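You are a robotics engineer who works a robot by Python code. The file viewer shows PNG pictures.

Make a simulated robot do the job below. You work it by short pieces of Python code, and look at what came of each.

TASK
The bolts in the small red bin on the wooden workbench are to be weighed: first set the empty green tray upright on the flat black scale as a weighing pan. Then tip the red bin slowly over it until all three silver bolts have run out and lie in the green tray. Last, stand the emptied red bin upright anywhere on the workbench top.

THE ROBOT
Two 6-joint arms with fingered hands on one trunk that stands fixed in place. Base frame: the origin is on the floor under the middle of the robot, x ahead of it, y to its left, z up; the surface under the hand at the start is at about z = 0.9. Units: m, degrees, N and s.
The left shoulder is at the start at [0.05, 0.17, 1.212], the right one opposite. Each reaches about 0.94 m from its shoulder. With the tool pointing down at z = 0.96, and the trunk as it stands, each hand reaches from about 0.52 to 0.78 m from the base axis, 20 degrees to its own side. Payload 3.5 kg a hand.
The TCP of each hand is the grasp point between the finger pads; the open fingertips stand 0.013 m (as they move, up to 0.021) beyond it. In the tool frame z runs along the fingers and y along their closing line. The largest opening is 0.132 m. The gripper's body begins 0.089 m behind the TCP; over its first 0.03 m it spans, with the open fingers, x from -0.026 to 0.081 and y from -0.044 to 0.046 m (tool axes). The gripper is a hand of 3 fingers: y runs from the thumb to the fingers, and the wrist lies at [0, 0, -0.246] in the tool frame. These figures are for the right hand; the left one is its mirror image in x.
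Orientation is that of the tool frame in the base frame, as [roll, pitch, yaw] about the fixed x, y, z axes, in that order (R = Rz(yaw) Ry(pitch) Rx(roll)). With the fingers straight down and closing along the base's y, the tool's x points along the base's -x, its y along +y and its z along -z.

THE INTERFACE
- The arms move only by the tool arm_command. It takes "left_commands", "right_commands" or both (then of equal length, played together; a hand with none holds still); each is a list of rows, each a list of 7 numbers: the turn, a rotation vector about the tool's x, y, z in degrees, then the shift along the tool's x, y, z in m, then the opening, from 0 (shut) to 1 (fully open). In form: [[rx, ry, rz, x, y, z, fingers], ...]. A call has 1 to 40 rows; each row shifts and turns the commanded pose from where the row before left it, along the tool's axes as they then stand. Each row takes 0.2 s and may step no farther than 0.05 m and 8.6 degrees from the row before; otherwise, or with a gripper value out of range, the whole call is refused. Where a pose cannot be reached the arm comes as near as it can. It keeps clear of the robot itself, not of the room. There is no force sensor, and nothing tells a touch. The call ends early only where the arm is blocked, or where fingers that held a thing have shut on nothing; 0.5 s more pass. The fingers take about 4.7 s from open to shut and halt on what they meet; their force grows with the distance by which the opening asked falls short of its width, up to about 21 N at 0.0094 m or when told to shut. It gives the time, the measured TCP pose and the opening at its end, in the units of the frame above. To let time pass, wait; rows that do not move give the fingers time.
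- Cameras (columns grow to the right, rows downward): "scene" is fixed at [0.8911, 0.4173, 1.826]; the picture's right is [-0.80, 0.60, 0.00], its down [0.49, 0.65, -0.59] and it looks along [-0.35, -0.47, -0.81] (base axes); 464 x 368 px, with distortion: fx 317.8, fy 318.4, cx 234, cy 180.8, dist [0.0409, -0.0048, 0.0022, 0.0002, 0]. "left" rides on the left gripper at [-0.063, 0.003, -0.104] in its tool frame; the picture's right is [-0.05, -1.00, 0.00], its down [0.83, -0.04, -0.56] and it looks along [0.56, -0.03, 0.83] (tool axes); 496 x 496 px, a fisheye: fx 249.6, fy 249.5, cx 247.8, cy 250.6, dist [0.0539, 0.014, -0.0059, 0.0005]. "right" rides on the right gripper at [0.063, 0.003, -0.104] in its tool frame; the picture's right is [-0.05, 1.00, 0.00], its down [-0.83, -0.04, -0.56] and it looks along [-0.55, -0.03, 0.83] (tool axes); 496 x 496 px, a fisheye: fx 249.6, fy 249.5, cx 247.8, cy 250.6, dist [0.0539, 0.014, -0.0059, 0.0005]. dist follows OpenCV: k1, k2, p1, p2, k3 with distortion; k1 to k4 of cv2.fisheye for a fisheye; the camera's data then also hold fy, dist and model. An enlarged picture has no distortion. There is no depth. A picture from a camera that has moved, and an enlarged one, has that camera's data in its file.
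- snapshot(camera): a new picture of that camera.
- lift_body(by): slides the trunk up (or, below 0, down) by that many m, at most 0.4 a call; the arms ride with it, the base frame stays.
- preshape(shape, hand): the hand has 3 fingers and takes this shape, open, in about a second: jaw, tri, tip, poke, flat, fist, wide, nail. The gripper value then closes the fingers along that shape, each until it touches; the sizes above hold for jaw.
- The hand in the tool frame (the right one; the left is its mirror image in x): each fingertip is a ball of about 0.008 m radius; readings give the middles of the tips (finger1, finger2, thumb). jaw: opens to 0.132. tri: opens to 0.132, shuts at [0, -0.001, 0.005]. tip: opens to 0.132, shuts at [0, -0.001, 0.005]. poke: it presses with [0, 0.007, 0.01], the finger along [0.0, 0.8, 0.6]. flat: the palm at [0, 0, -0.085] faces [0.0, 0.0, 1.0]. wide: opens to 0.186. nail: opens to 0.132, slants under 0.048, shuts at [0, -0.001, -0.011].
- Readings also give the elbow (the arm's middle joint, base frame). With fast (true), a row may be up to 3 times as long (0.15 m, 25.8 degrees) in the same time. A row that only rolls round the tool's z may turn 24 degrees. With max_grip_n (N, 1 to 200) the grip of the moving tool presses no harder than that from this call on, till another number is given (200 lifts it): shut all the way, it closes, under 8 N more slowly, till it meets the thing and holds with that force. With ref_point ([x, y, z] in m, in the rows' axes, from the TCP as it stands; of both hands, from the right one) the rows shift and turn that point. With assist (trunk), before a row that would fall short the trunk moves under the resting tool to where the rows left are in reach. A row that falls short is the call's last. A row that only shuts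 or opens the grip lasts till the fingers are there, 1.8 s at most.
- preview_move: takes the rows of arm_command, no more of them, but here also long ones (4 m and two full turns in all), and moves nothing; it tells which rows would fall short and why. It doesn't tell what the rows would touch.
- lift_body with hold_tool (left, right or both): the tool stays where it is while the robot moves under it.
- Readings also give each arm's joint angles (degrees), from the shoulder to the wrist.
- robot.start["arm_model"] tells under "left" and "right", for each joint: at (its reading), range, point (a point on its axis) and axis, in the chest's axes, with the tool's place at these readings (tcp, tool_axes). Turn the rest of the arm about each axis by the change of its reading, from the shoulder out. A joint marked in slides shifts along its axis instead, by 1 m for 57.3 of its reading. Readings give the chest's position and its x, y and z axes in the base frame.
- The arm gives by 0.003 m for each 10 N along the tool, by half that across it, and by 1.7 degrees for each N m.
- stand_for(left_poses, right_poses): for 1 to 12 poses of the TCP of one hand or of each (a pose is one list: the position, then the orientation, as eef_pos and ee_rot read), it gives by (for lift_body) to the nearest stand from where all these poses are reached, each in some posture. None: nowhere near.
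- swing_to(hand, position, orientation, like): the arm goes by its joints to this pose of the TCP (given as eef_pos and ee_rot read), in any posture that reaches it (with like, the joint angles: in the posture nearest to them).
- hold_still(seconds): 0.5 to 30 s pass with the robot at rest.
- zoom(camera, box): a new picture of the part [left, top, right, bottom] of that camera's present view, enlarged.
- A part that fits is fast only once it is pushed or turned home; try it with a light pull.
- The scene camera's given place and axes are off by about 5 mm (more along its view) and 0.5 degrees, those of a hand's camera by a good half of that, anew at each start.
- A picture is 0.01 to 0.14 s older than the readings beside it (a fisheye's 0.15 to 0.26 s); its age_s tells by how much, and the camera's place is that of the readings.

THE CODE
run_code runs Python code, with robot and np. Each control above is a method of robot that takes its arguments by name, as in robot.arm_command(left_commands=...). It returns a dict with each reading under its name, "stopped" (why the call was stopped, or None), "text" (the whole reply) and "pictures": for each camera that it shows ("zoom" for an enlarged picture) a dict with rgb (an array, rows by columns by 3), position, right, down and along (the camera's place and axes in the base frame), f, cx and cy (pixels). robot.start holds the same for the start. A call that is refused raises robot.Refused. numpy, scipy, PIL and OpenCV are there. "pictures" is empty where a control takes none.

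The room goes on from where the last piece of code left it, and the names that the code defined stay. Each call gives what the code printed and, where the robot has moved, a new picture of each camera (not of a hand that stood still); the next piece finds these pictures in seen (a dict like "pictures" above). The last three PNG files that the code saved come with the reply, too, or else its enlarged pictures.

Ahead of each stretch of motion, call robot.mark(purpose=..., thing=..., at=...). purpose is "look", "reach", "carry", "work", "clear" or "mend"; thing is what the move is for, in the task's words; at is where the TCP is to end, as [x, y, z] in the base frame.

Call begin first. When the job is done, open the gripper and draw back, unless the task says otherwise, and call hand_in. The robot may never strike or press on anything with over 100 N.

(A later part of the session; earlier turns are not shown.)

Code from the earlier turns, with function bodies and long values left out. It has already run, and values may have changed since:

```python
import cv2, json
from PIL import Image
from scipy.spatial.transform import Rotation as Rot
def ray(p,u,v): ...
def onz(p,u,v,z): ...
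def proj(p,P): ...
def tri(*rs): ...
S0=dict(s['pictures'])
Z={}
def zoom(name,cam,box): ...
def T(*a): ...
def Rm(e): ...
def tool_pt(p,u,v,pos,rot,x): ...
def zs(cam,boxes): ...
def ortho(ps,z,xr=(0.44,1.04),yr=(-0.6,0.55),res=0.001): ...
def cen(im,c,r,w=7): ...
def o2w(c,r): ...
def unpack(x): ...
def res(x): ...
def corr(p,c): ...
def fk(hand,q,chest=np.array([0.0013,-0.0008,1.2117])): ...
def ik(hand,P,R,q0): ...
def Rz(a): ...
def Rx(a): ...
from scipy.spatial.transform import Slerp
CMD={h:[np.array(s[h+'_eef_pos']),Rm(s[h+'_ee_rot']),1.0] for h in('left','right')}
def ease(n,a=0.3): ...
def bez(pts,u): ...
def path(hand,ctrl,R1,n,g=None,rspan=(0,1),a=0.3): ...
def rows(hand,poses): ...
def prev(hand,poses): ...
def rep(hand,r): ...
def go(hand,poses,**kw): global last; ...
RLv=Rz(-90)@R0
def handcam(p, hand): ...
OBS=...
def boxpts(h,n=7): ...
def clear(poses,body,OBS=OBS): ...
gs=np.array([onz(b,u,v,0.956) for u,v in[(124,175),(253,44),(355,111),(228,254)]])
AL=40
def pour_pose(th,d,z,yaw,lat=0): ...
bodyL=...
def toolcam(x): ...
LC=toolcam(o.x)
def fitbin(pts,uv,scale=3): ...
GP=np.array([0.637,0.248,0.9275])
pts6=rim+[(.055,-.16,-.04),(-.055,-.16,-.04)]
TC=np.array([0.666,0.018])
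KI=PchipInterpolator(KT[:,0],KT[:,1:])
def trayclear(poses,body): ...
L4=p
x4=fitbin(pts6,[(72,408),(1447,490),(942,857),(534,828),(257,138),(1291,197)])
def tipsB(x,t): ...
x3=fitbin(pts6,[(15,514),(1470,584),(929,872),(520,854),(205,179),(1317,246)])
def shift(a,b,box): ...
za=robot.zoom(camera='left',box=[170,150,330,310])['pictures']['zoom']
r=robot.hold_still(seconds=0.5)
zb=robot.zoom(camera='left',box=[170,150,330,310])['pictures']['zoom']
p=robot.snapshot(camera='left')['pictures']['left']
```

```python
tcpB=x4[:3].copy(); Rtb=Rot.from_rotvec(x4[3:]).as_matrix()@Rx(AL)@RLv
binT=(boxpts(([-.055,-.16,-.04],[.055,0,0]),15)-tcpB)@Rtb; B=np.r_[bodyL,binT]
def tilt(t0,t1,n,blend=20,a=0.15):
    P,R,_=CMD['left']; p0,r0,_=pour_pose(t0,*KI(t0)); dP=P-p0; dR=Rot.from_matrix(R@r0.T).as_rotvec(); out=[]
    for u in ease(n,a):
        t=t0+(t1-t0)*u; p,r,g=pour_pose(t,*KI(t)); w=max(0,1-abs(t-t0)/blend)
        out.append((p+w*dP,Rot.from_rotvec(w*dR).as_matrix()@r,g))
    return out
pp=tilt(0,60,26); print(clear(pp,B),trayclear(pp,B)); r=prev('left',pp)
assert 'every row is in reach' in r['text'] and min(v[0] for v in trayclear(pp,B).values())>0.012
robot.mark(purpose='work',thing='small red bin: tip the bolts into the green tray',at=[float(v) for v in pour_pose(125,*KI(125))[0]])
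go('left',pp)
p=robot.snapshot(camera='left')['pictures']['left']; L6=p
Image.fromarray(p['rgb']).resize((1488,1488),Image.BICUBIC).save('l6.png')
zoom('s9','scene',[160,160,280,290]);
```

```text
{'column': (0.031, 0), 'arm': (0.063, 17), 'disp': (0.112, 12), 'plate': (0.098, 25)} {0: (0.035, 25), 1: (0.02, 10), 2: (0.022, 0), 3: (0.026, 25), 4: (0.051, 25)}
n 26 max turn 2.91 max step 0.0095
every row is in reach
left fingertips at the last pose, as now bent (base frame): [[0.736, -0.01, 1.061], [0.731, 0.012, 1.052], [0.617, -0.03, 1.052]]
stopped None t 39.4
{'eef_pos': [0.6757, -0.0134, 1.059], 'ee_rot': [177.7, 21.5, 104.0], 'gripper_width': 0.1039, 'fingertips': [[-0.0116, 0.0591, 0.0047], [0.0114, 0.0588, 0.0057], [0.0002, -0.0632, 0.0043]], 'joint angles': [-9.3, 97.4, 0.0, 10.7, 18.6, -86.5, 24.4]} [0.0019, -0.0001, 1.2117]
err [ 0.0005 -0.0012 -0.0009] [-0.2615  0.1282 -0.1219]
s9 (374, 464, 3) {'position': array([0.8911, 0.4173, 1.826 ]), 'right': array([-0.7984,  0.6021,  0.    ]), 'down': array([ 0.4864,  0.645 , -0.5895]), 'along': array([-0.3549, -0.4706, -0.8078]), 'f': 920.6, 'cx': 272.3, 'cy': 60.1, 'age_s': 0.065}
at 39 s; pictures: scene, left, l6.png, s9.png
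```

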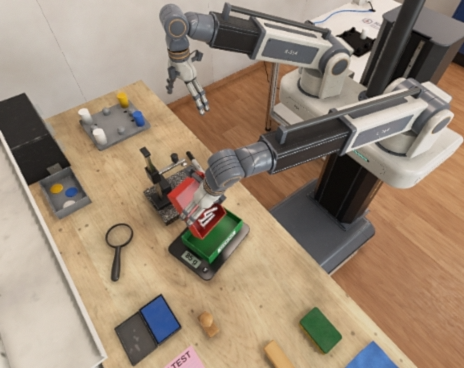

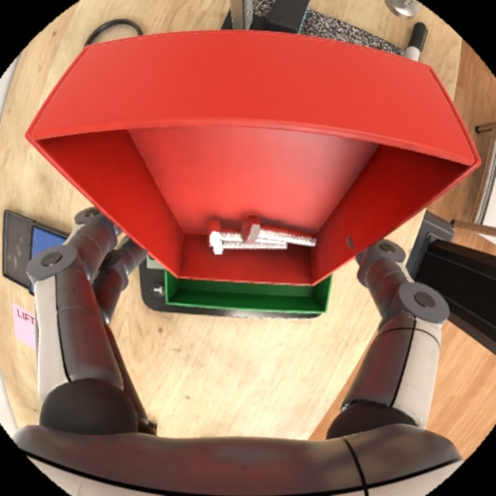

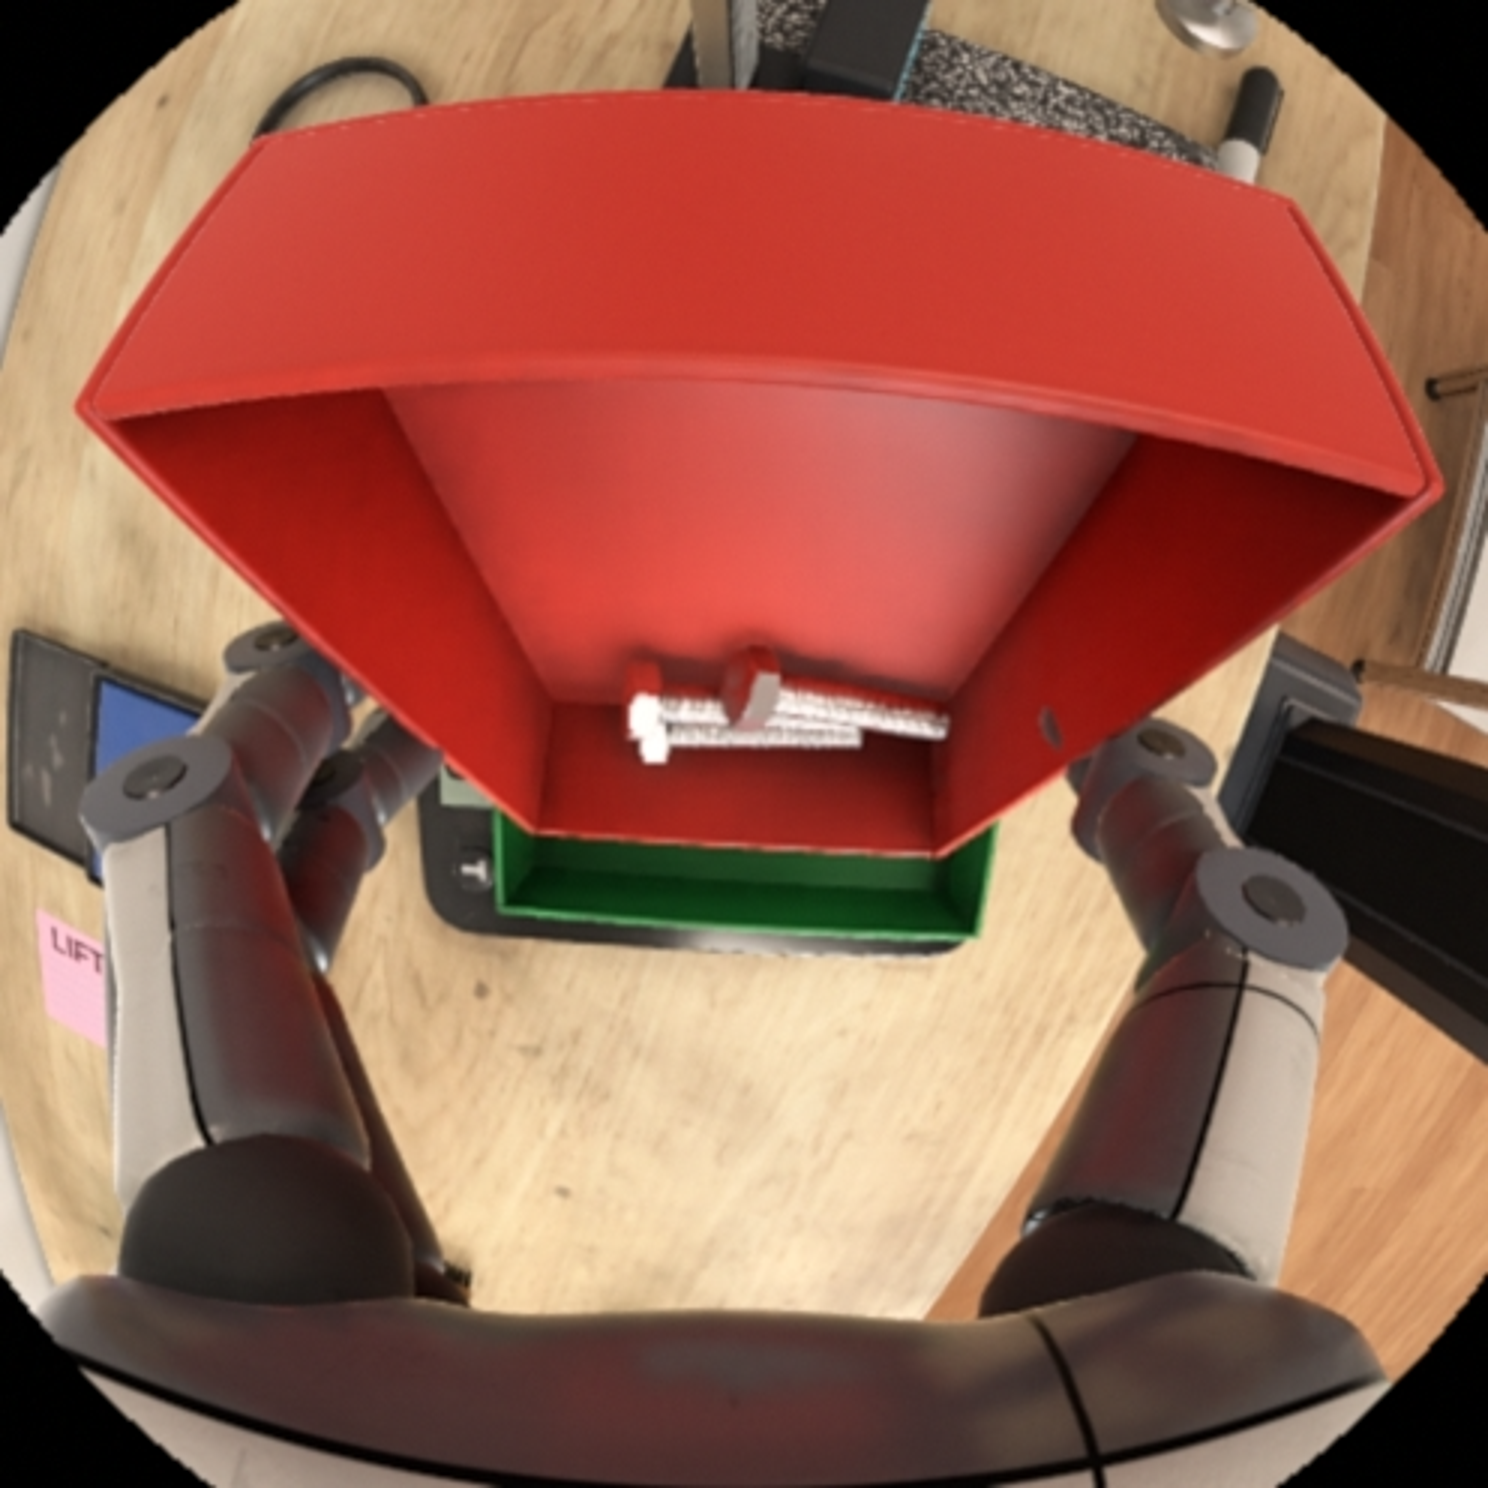

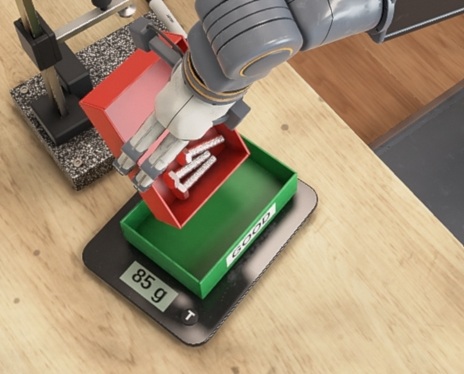

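```python
def worldcam():
    P=np.array(last['left_eef_pos']); R=Rm(last['left_ee_rot']); q=dict(LC); q['position']=P+R@LC['position']
    for a in('right','down','along'): q[a]=R@LC[a]
    return q
w=worldcam()
cc=np.array([Rz(14.5).T@(onz(w,(u-1)/3,(v-1)/3,0.957)-np.r_[TC,0]) for u,v in[(496,911),(979,938)]]); print('tray front corners in planned tray frame',cc)
assert np.abs(cc[:,1]-.055).max()<0.007 and abs(cc[:,0].mean())<0.008
pp=tilt(60,122,30); print(clear(pp,B),trayclear(pp,B),min((p+bodyL@r.T)[:,2].min() for p,r,g in pp)); r=prev('left',pp)
assert 'every row is in reach' in r['text'] and min(v[0] for v in trayclear(pp,B).values())>0.012
go('left',pp)
p=robot.snapshot(camera='left')['pictures']['left']; L7=p
Image.fromarray(p['rgb']).resize((1488,1488),Image.BICUBIC).save('l7.png')
zoom('s10','scene',[160,170,280,290]);
```

```text
tray front corners in planned tray frame [[ 0.0788  0.0535  0.957 ]
 [-0.0807  0.0539  0.957 ]]
{'column': (0.084, 0), 'arm': (0.077, 0), 'disp': (0.143, 0), 'plate': (0.08, 20)} {0: (0.016, 20), 1: (0.039, 29), 2: (0.022, 24), 3: (0.022, 22), 4: (0.029, 29)} 0.990863351991719
n 30 max turn 2.39 max step 0.0038
every row is in reach
left fingertips at the last pose, as now bent (base frame): [[0.718, 0.065, 1.034], [0.717, 0.067, 1.01], [0.601, 0.031, 1.022]]
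stopped None t 45.5
{'eef_pos': [0.6598, 0.0539, 1.0217], 'ee_rot': [176.8, 83.0, 103.8], 'gripper_width': 0.1039, 'fingertips': [[-0.0116, 0.0591, 0.0047], [0.012, 0.0585, 0.0047], [0.0002, -0.0632, 0.0043]], 'joint angles': [12.4, 73.8, 0.0, 8.7, 84.6, -83.6, -16.0]} [0.0017, 0.0002, 1.2117]
err [ 0.0013  0.0001 -0.0009] [ 0.3001 -0.0544 -0.0295]
s10 (374, 464, 3) {'position': array([0.8911, 0.4173, 1.826 ]), 'right': array([-0.7984,  0.6021,  0.    ]), 'down': array([ 0.4864,  0.645 , -0.5895]), 'along': array([-0.3549, -0.4706, -0.8078]), 'f': 997.8, 'cx': 275.6, 'cy': 33.7, 'age_s': 0.081}
at 46 s; pictures: scene, left, l7.png, s10.png
```

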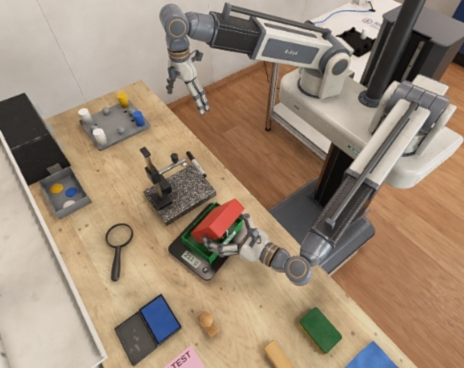

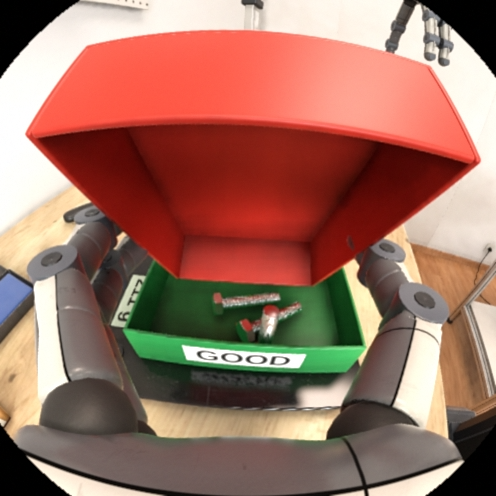

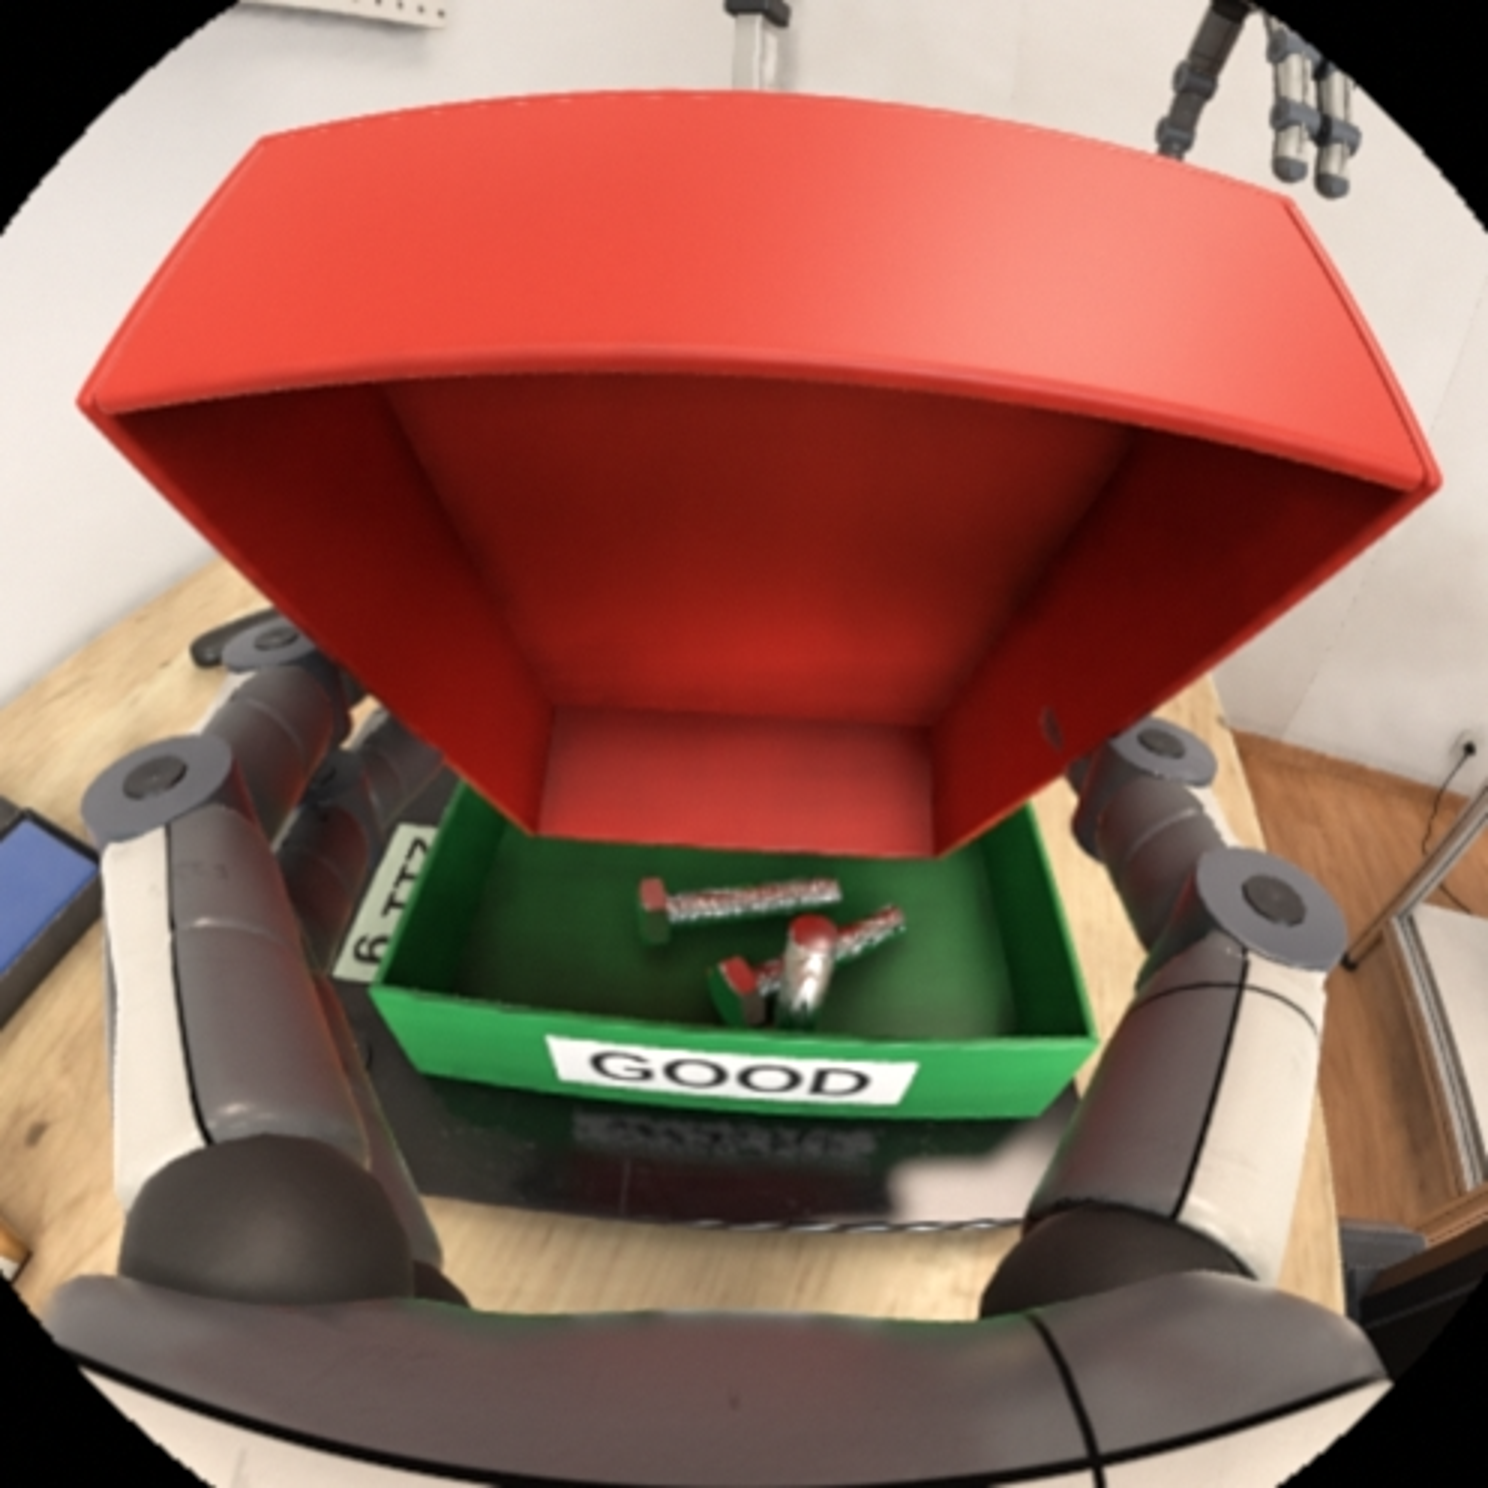

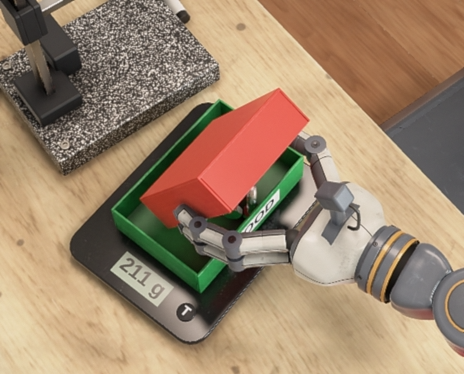

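```python
x7=fitbin(pts6,[(75,402),(1444,483),(942,858),(533,832),(259,138),(1290,197)])
tcpB=x7[:3].copy(); Rtb=Rot.from_rotvec(x7[3:]).as_matrix()@Rx(AL)@RLv
binT=(boxpts(([-.055,-.16,-.04],[.055,0,0]),15)-tcpB)@Rtb; B=np.r_[bodyL,binT]
EP=GP-x3[:3]+tcpB; print(EP)
P,R,_=CMD['left']
n=30; u=ease(n,0.28); Ps=bez([P,P+[0,-0.01,0.06],(0.65,0.13,1.10),(0.638,0.245,1.05),EP+[0,0,0.05],EP],u)
wv=np.r_[ease(24,0.28),np.ones(n-24)]; Rr=Slerp([0,1],Rot.from_matrix([R,Rtb]))(np.clip(wv,0,1)).as_matrix()
pp=[(Ps[i],Rr[i],0.0) for i in range(n)]
OB2=dict(OBS,sponge=([.565,.355,.9],[.64,.47,.937]),brush=([.71,.36,.9],[.755,.46,.945]))
print(clear(pp,B,OB2),trayclear(pp,B)); print([round(float((p+binT@r.T)[:,2].min()),3) for p,r,g in pp]); r=prev('left',pp)
```

```text
TCP in bin frame [ 0.0018 -0.0829 -0.0059] rot [-1.724  -1.7694 -1.4167] res 0.8974269127346872
[0.6381 0.248  0.9351]
{'column': (0.148, 0), 'arm': (0.152, 0), 'disp': (0.16, 0), 'plate': (0.084, 0), 'sponge': (0.024, 29), 'brush': (0.035, 29)} {0: (0.021, 0), 1: (0.018, 6), 2: (0.022, 0), 3: (0.021, 3), 4: (0.03, 0)}
[0.95, 0.951, 0.953, 0.956, 0.961, 0.968, 0.975, 0.979, 0.979, 0.978, 0.976, 0.975, 0.974, 0.973, 0.972, 0.972, 0.972, 0.971, 0.97, 0.967, 0.962, 0.954, 0.943, 0.933, 0.923, 0.915, 0.909, 0.905, 0.902, 0.901]
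n 30 max turn 6.8 max step 0.0135
every row is in reach
left fingertips at the last pose, as now bent (base frame): [[0.698, 0.24, 0.926], [0.698, 0.259, 0.94], [0.576, 0.253, 0.929]]
at 46 s; pictures: scene
```

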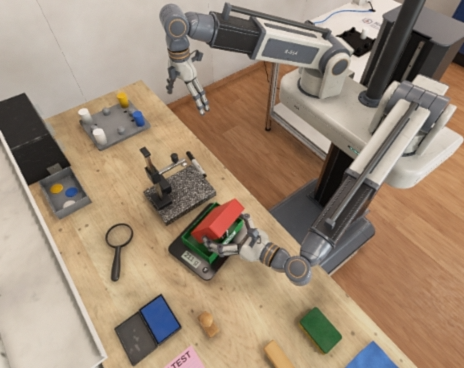

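```python
robot.mark(purpose='carry',thing='emptied red bin',at=[float(v) for v in EP])
go('left',pp)
p=robot.snapshot(camera='left')['pictures']['left']; L8=p
Image.fromarray(p['rgb']).resize((1488,1488),Image.BICUBIC).save('l8b.png')
zoom('s11','scene',[205,225,315,335]);
```

```text
stopped None t 51.8
{'eef_pos': [0.639, 0.2477, 0.9353], 'ee_rot': [177.7, -38.0, 89.8], 'gripper_width': 0.1039, 'fingertips': [[-0.0116, 0.0591, 0.0047], [0.012, 0.0585, 0.0047], [0.0002, -0.0632, 0.0043]], 'joint angles': [-7.3, 82.0, 0.0, 9.6, -38.1, -85.7, 10.6]} [0.0017, 0.0, 1.2117]
err [ 0.0009 -0.0003  0.0002] [-0.2754 -0.0147 -0.2348]
s11 (374, 464, 3) {'position': array([0.8911, 0.4173, 1.826 ]), 'right': array([-0.7984,  0.6021,  0.    ]), 'down': array([ 0.4864,  0.645 , -0.5895]), 'along': array([-0.3549, -0.4706, -0.8078]), 'f': 1098.1, 'cx': 142.5, 'cy': -151.6, 'age_s': 0.095}
at 52 s; pictures: scene, left, l8b.png, s11.png
```

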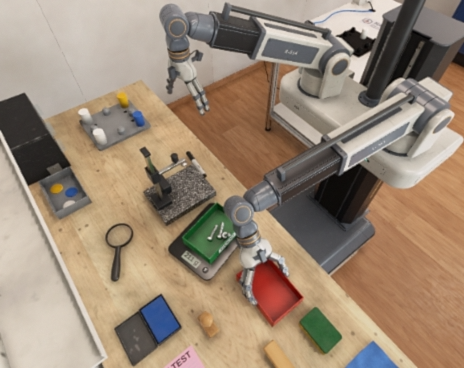

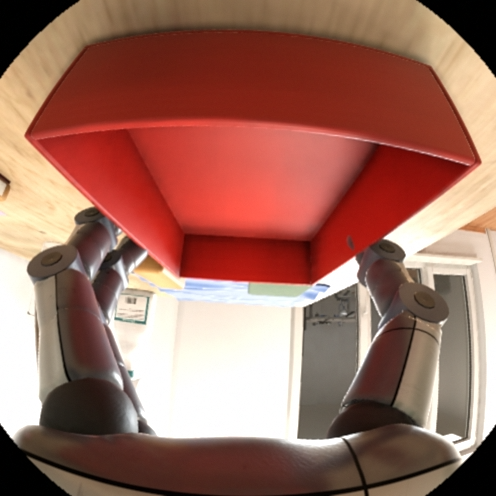

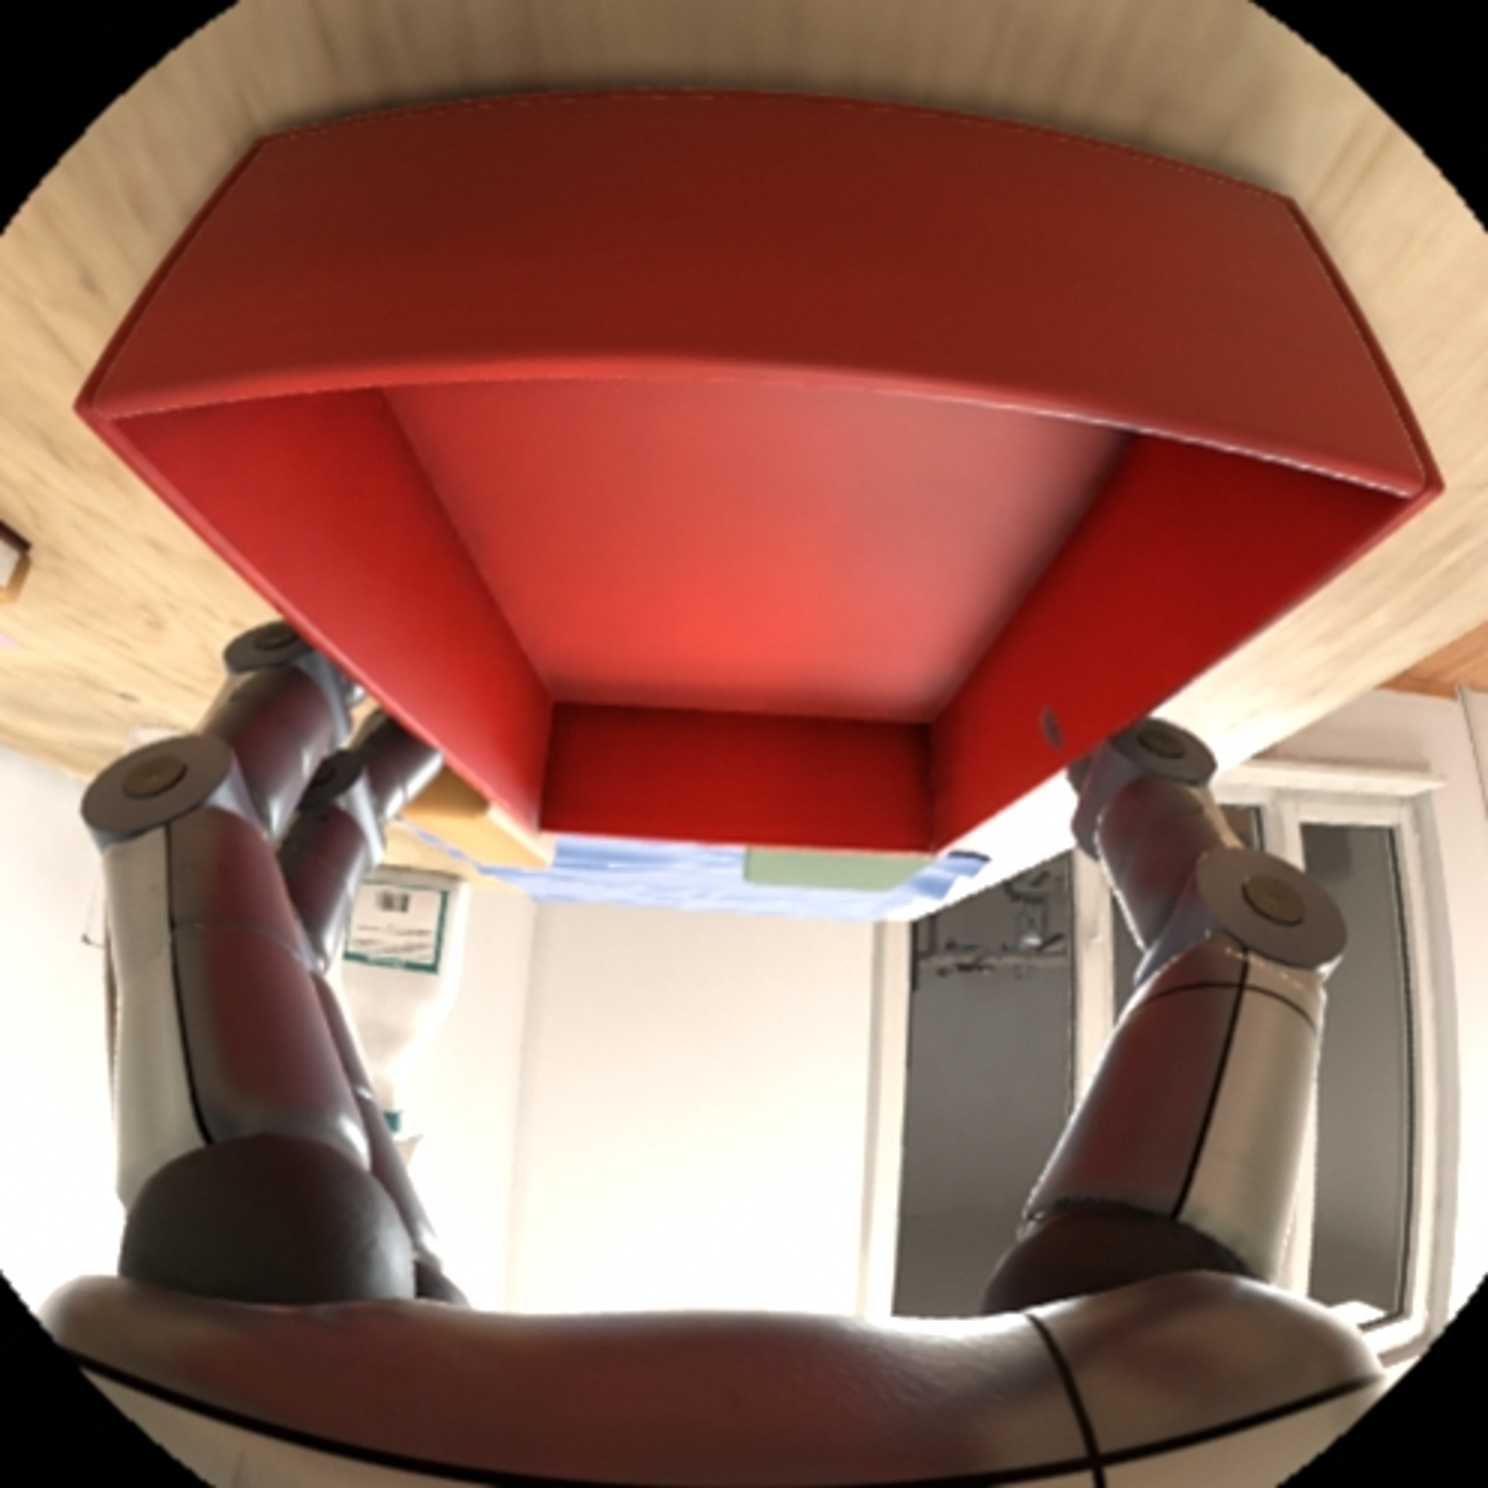

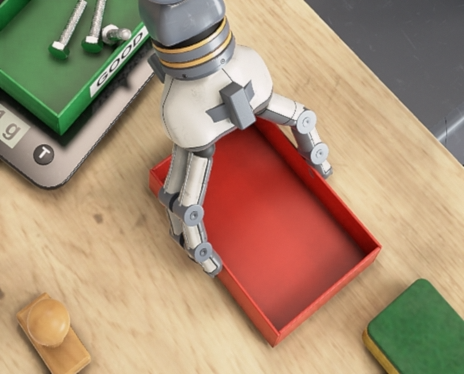

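```python
END=[0.58,0.27,1.11]
robot.mark(purpose='clear',thing='emptied red bin',at=END)
P,R,_=CMD['left']
go('left',[(P,R,1.0)])
assert last['left_gripper_width']>0.125
pp=path('left',[P+[0,-0.005,0.09],END],R,10); r=prev('left',pp)
assert 'every row is in reach' in r['text']
go('left',pp)
zoom('f1','scene',[160,190,260,290])
zoom('f2','scene',[215,235,325,345])
a=S0['scene']['rgb']; b=robot.snapshot(camera='scene')['pictures']['scene']['rgb']
Image.fromarray(np.hstack([a,b])).resize((1856,736),Image.BICUBIC).save('cmp.png')
```

```text
stopped None t 53.0
{'eef_pos': [0.6391, 0.2481, 0.9353], 'ee_rot': [177.7, -38.0, 89.8], 'gripper_width': 0.132, 'fingertips': [[-0.0115, 0.0744, 0.006], [0.0119, 0.074, 0.0061], [-0.0003, -0.0754, 0.0031]], 'joint angles': [-7.3, 82.0, 0.0, 9.6, -38.1, -85.7, 10.6]} [0.0017, 0.0, 1.2117]
err [0.001  0.0001 0.0002] [-0.2754 -0.0147 -0.2348]
n 10 max turn 0.0 max step 0.0259
every row is in reach
left fingertips at the last pose, as now bent (base frame): [[0.655, 0.263, 1.1], [0.655, 0.281, 1.115], [0.506, 0.274, 1.104]]
stopped None t 55.5
{'eef_pos': [0.5803, 0.2685, 1.1116], 'ee_rot': [177.7, -37.9, 89.7], 'gripper_width': 0.132, 'fingertips': [[-0.0115, 0.0744, 0.006], [0.0119, 0.074, 0.0061], [-0.0003, -0.0754, 0.0031]], 'joint angles': [-5.7, 100.1, 0.0, 6.3, -38.5, -99.0, -1.9]} [0.0016, 0.0, 1.2117]
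err [ 0.0003 -0.0015  0.0016] [-0.3754 -0.0142 -0.3348]
f1 (374, 464, 3) {'position': array([0.8911, 0.4173, 1.826 ]), 'right': array([-0.7984,  0.6021,  0.    ]), 'down': array([ 0.4864,  0.645 , -0.5895]), 'along': array([-0.3549, -0.4706, -0.8078]), 'f': 1198.0, 'cx': 322.1, 'cy': -34.4, 'age_s': 0.068}
f2 (374, 464, 3) {'position': array([0.8911, 0.4173, 1.826 ]), 'right': array([-0.7984,  0.6021,  0.    ]), 'down': array([ 0.4864,  0.645 , -0.5895]), 'along': array([-0.3549, -0.4706, -0.8078]), 'f': 1100.5, 'cx': 107.9, 'cy': -186.3, 'age_s': 0.068}
at 55 s; pictures: scene, left, f1.png, f2.png, cmp.png
```

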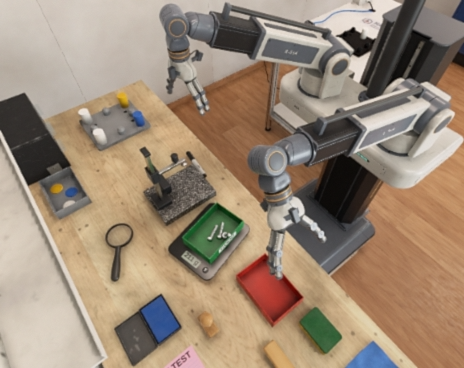

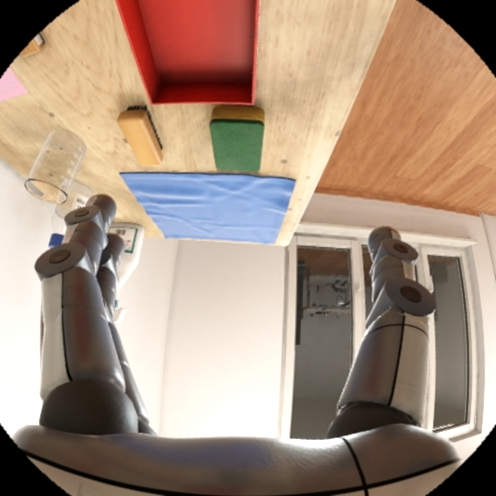

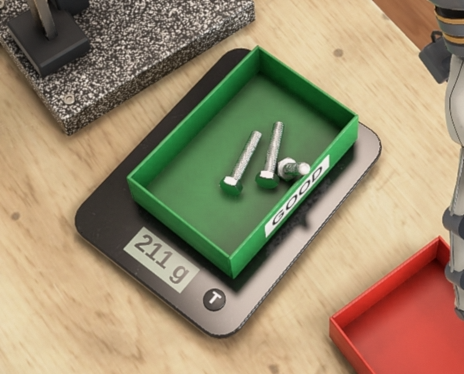

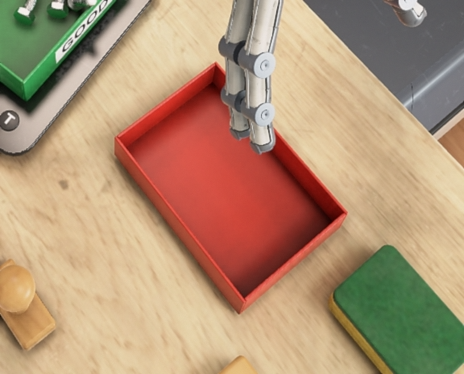

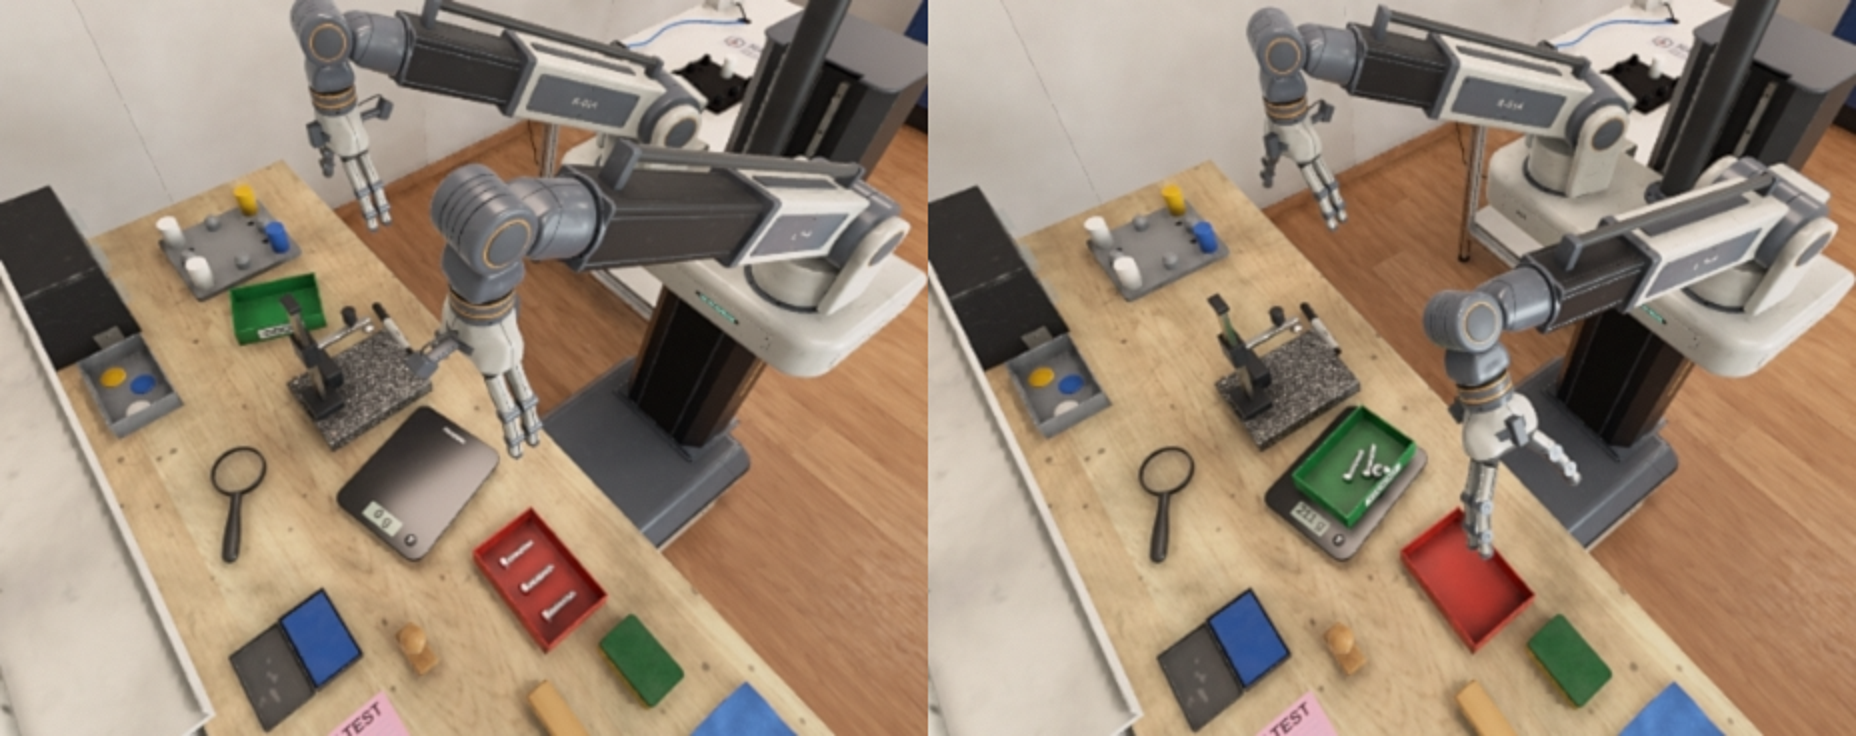

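```python
zoom('f3','scene',[198,212,244,252])
zoom('f4','right',[400,205,460,275])
wl=dict(LC); P7=np.array([0.6598,0.0539,1.0217]); R7=Rm([176.8,83.0,103.8]); wl['position']=P7+R7@LC['position']
for a in('right','down','along'): wl[a]=R7@LC[a]
b=corr(Z['f1'],'scene')
print('shank end',tri(ray(wl,(813-1)/3,(931-1)/3),ray(b,303,169)))
print('head',onz(b,287,169,0.925))
print('tray',np.array([onz(b,u,v,0.956) for u,v in[(127,177),(257,45),(359,114),(230,256)]]).mean(0))
```

```text
f3 (374, 464, 3) {'position': array([0.8911, 0.4173, 1.826 ]), 'right': array([-0.7984,  0.6021,  0.    ]), 'down': array([ 0.4864,  0.645 , -0.5895]), 'along': array([-0.3549, -0.4706, -0.8078]), 'f': 2991.5, 'cx': 354.1, 'cy': -292.7, 'age_s': 0.068}
f4 (496, 496, 3) {'position': array([ 0.4586, -0.3234,  1.2646]), 'right': array([-0.1999,  0.9798,  0.0044]), 'down': array([0.8161, 0.164 , 0.5542]), 'along': array([ 0.5423,  0.1144, -0.8324]), 'f': 1248.0, 'cx': -849.8, 'cy': 315.6, 'age_s': 0.21}
shank end (array([0.6443, 0.0725, 0.9869]), [np.float64(0.007256403841899686), np.float64(0.007256403841899634)])
head [0.6422 0.0454 0.925 ]
tray [0.6653 0.0199 0.956 ]
at 55 s; pictures: f3.png, f4.png
```

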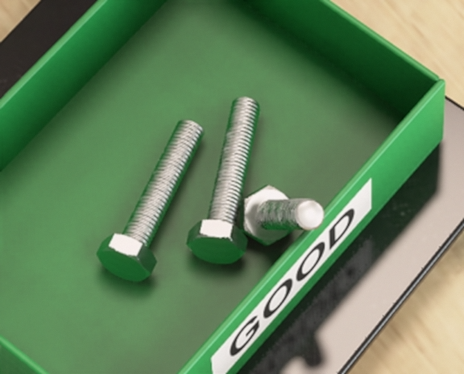

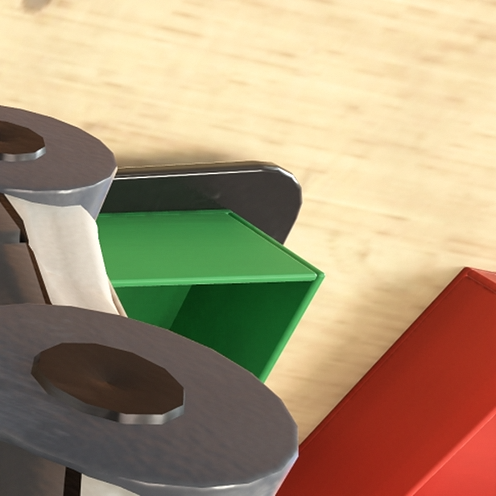

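```python
b=corr(Z['f3'],'scene'); Rt=Rz(14.5); c=np.array([0.6653,0.0199,0])
loc=lambda P:Rt.T@(P-c)
print('lying bolt len',np.linalg.norm(onz(b,126,266,0.929)-onz(b,190,127,0.925)),np.linalg.norm(onz(b,217,249,0.929)-onz(b,246,104,0.925)))
print('rim outer',loc(onz(b,445,80,0.956)),loc(onz(b,184,370,0.956)))
for zh in (0.928,0.931):
    H=onz(b,268,215,zh); o,d=ray(b,310,215)
    ts=np.linspace(0.8,1.1,3001); Q=o+ts[:,None]*d; e=np.abs(np.linalg.norm(Q-H,axis=1)-0.05); e[Q[:,2]<zh]=9; Tp=Q[e.argmin()]
    ax=(Tp-H)/.05; print('head',loc(H),'tip',loc(Tp),'elev',np.degrees(np.arcsin(ax[2])),'centre',loc(H+ax*0.0218))
b10=corr(Z['s10'],'scene'); print('after pour',onz(b10,111,210,.956),onz(b10,198,274,.956))
b1=corr(Z['f1'],'scene'); print('now',onz(b1,127,177,.956),onz(b1,230,256,.956)); print('before',gs[0],gs[3])
for z in (0.965,0.976,0.985): print('tip in l7',loc(onz(wl,(813-1)/3,(931-1)/3,z)))
Image.fromarray(Z['f3']['rgb'][130:300,170:400]).resize((1150,850),Image.BICUBIC).save('f3b.png')
```

```text
lying bolt len 0.056693524050059146 0.056694309105345994
rim outer [-0.0791  0.0561  0.956 ] [0.0526 0.054  0.956 ]
head [-0.0152  0.0318  0.928 ] tip [-0.0074  0.0564  0.9708] elev 58.8518497867373 centre [-0.0118  0.0425  0.9467]
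head [-0.0141  0.0328  0.931 ] tip [-0.0062  0.0574  0.9738] elev 58.94720208230521 centre [-0.0106  0.0435  0.9497]
after pour [ 0.7582 -0.0146  0.956 ] [0.7289 0.089  0.956 ]
now [ 0.7565 -0.0136  0.956 ] [0.7291 0.0908 0.956 ]
before [ 0.7575 -0.0165  0.956 ] [0.7294 0.0885 0.956 ]
tip in l7 [-0.0158  0.0344  0.965 ]
tip in l7 [-0.0144  0.0424  0.976 ]
tip in l7 [-0.0133  0.049   0.985 ]
at 55 s; pictures: f3b.png
```

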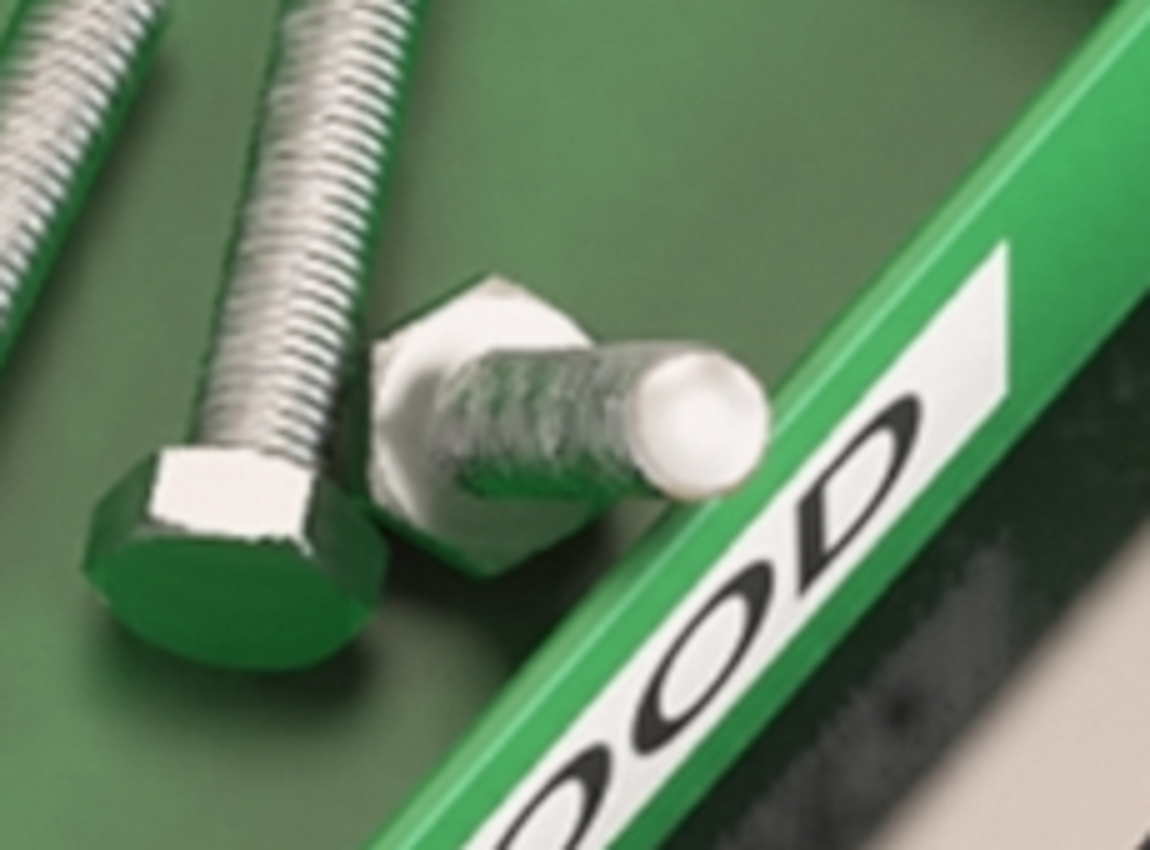

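Request:
hand_in()

```text
Handed in.
```

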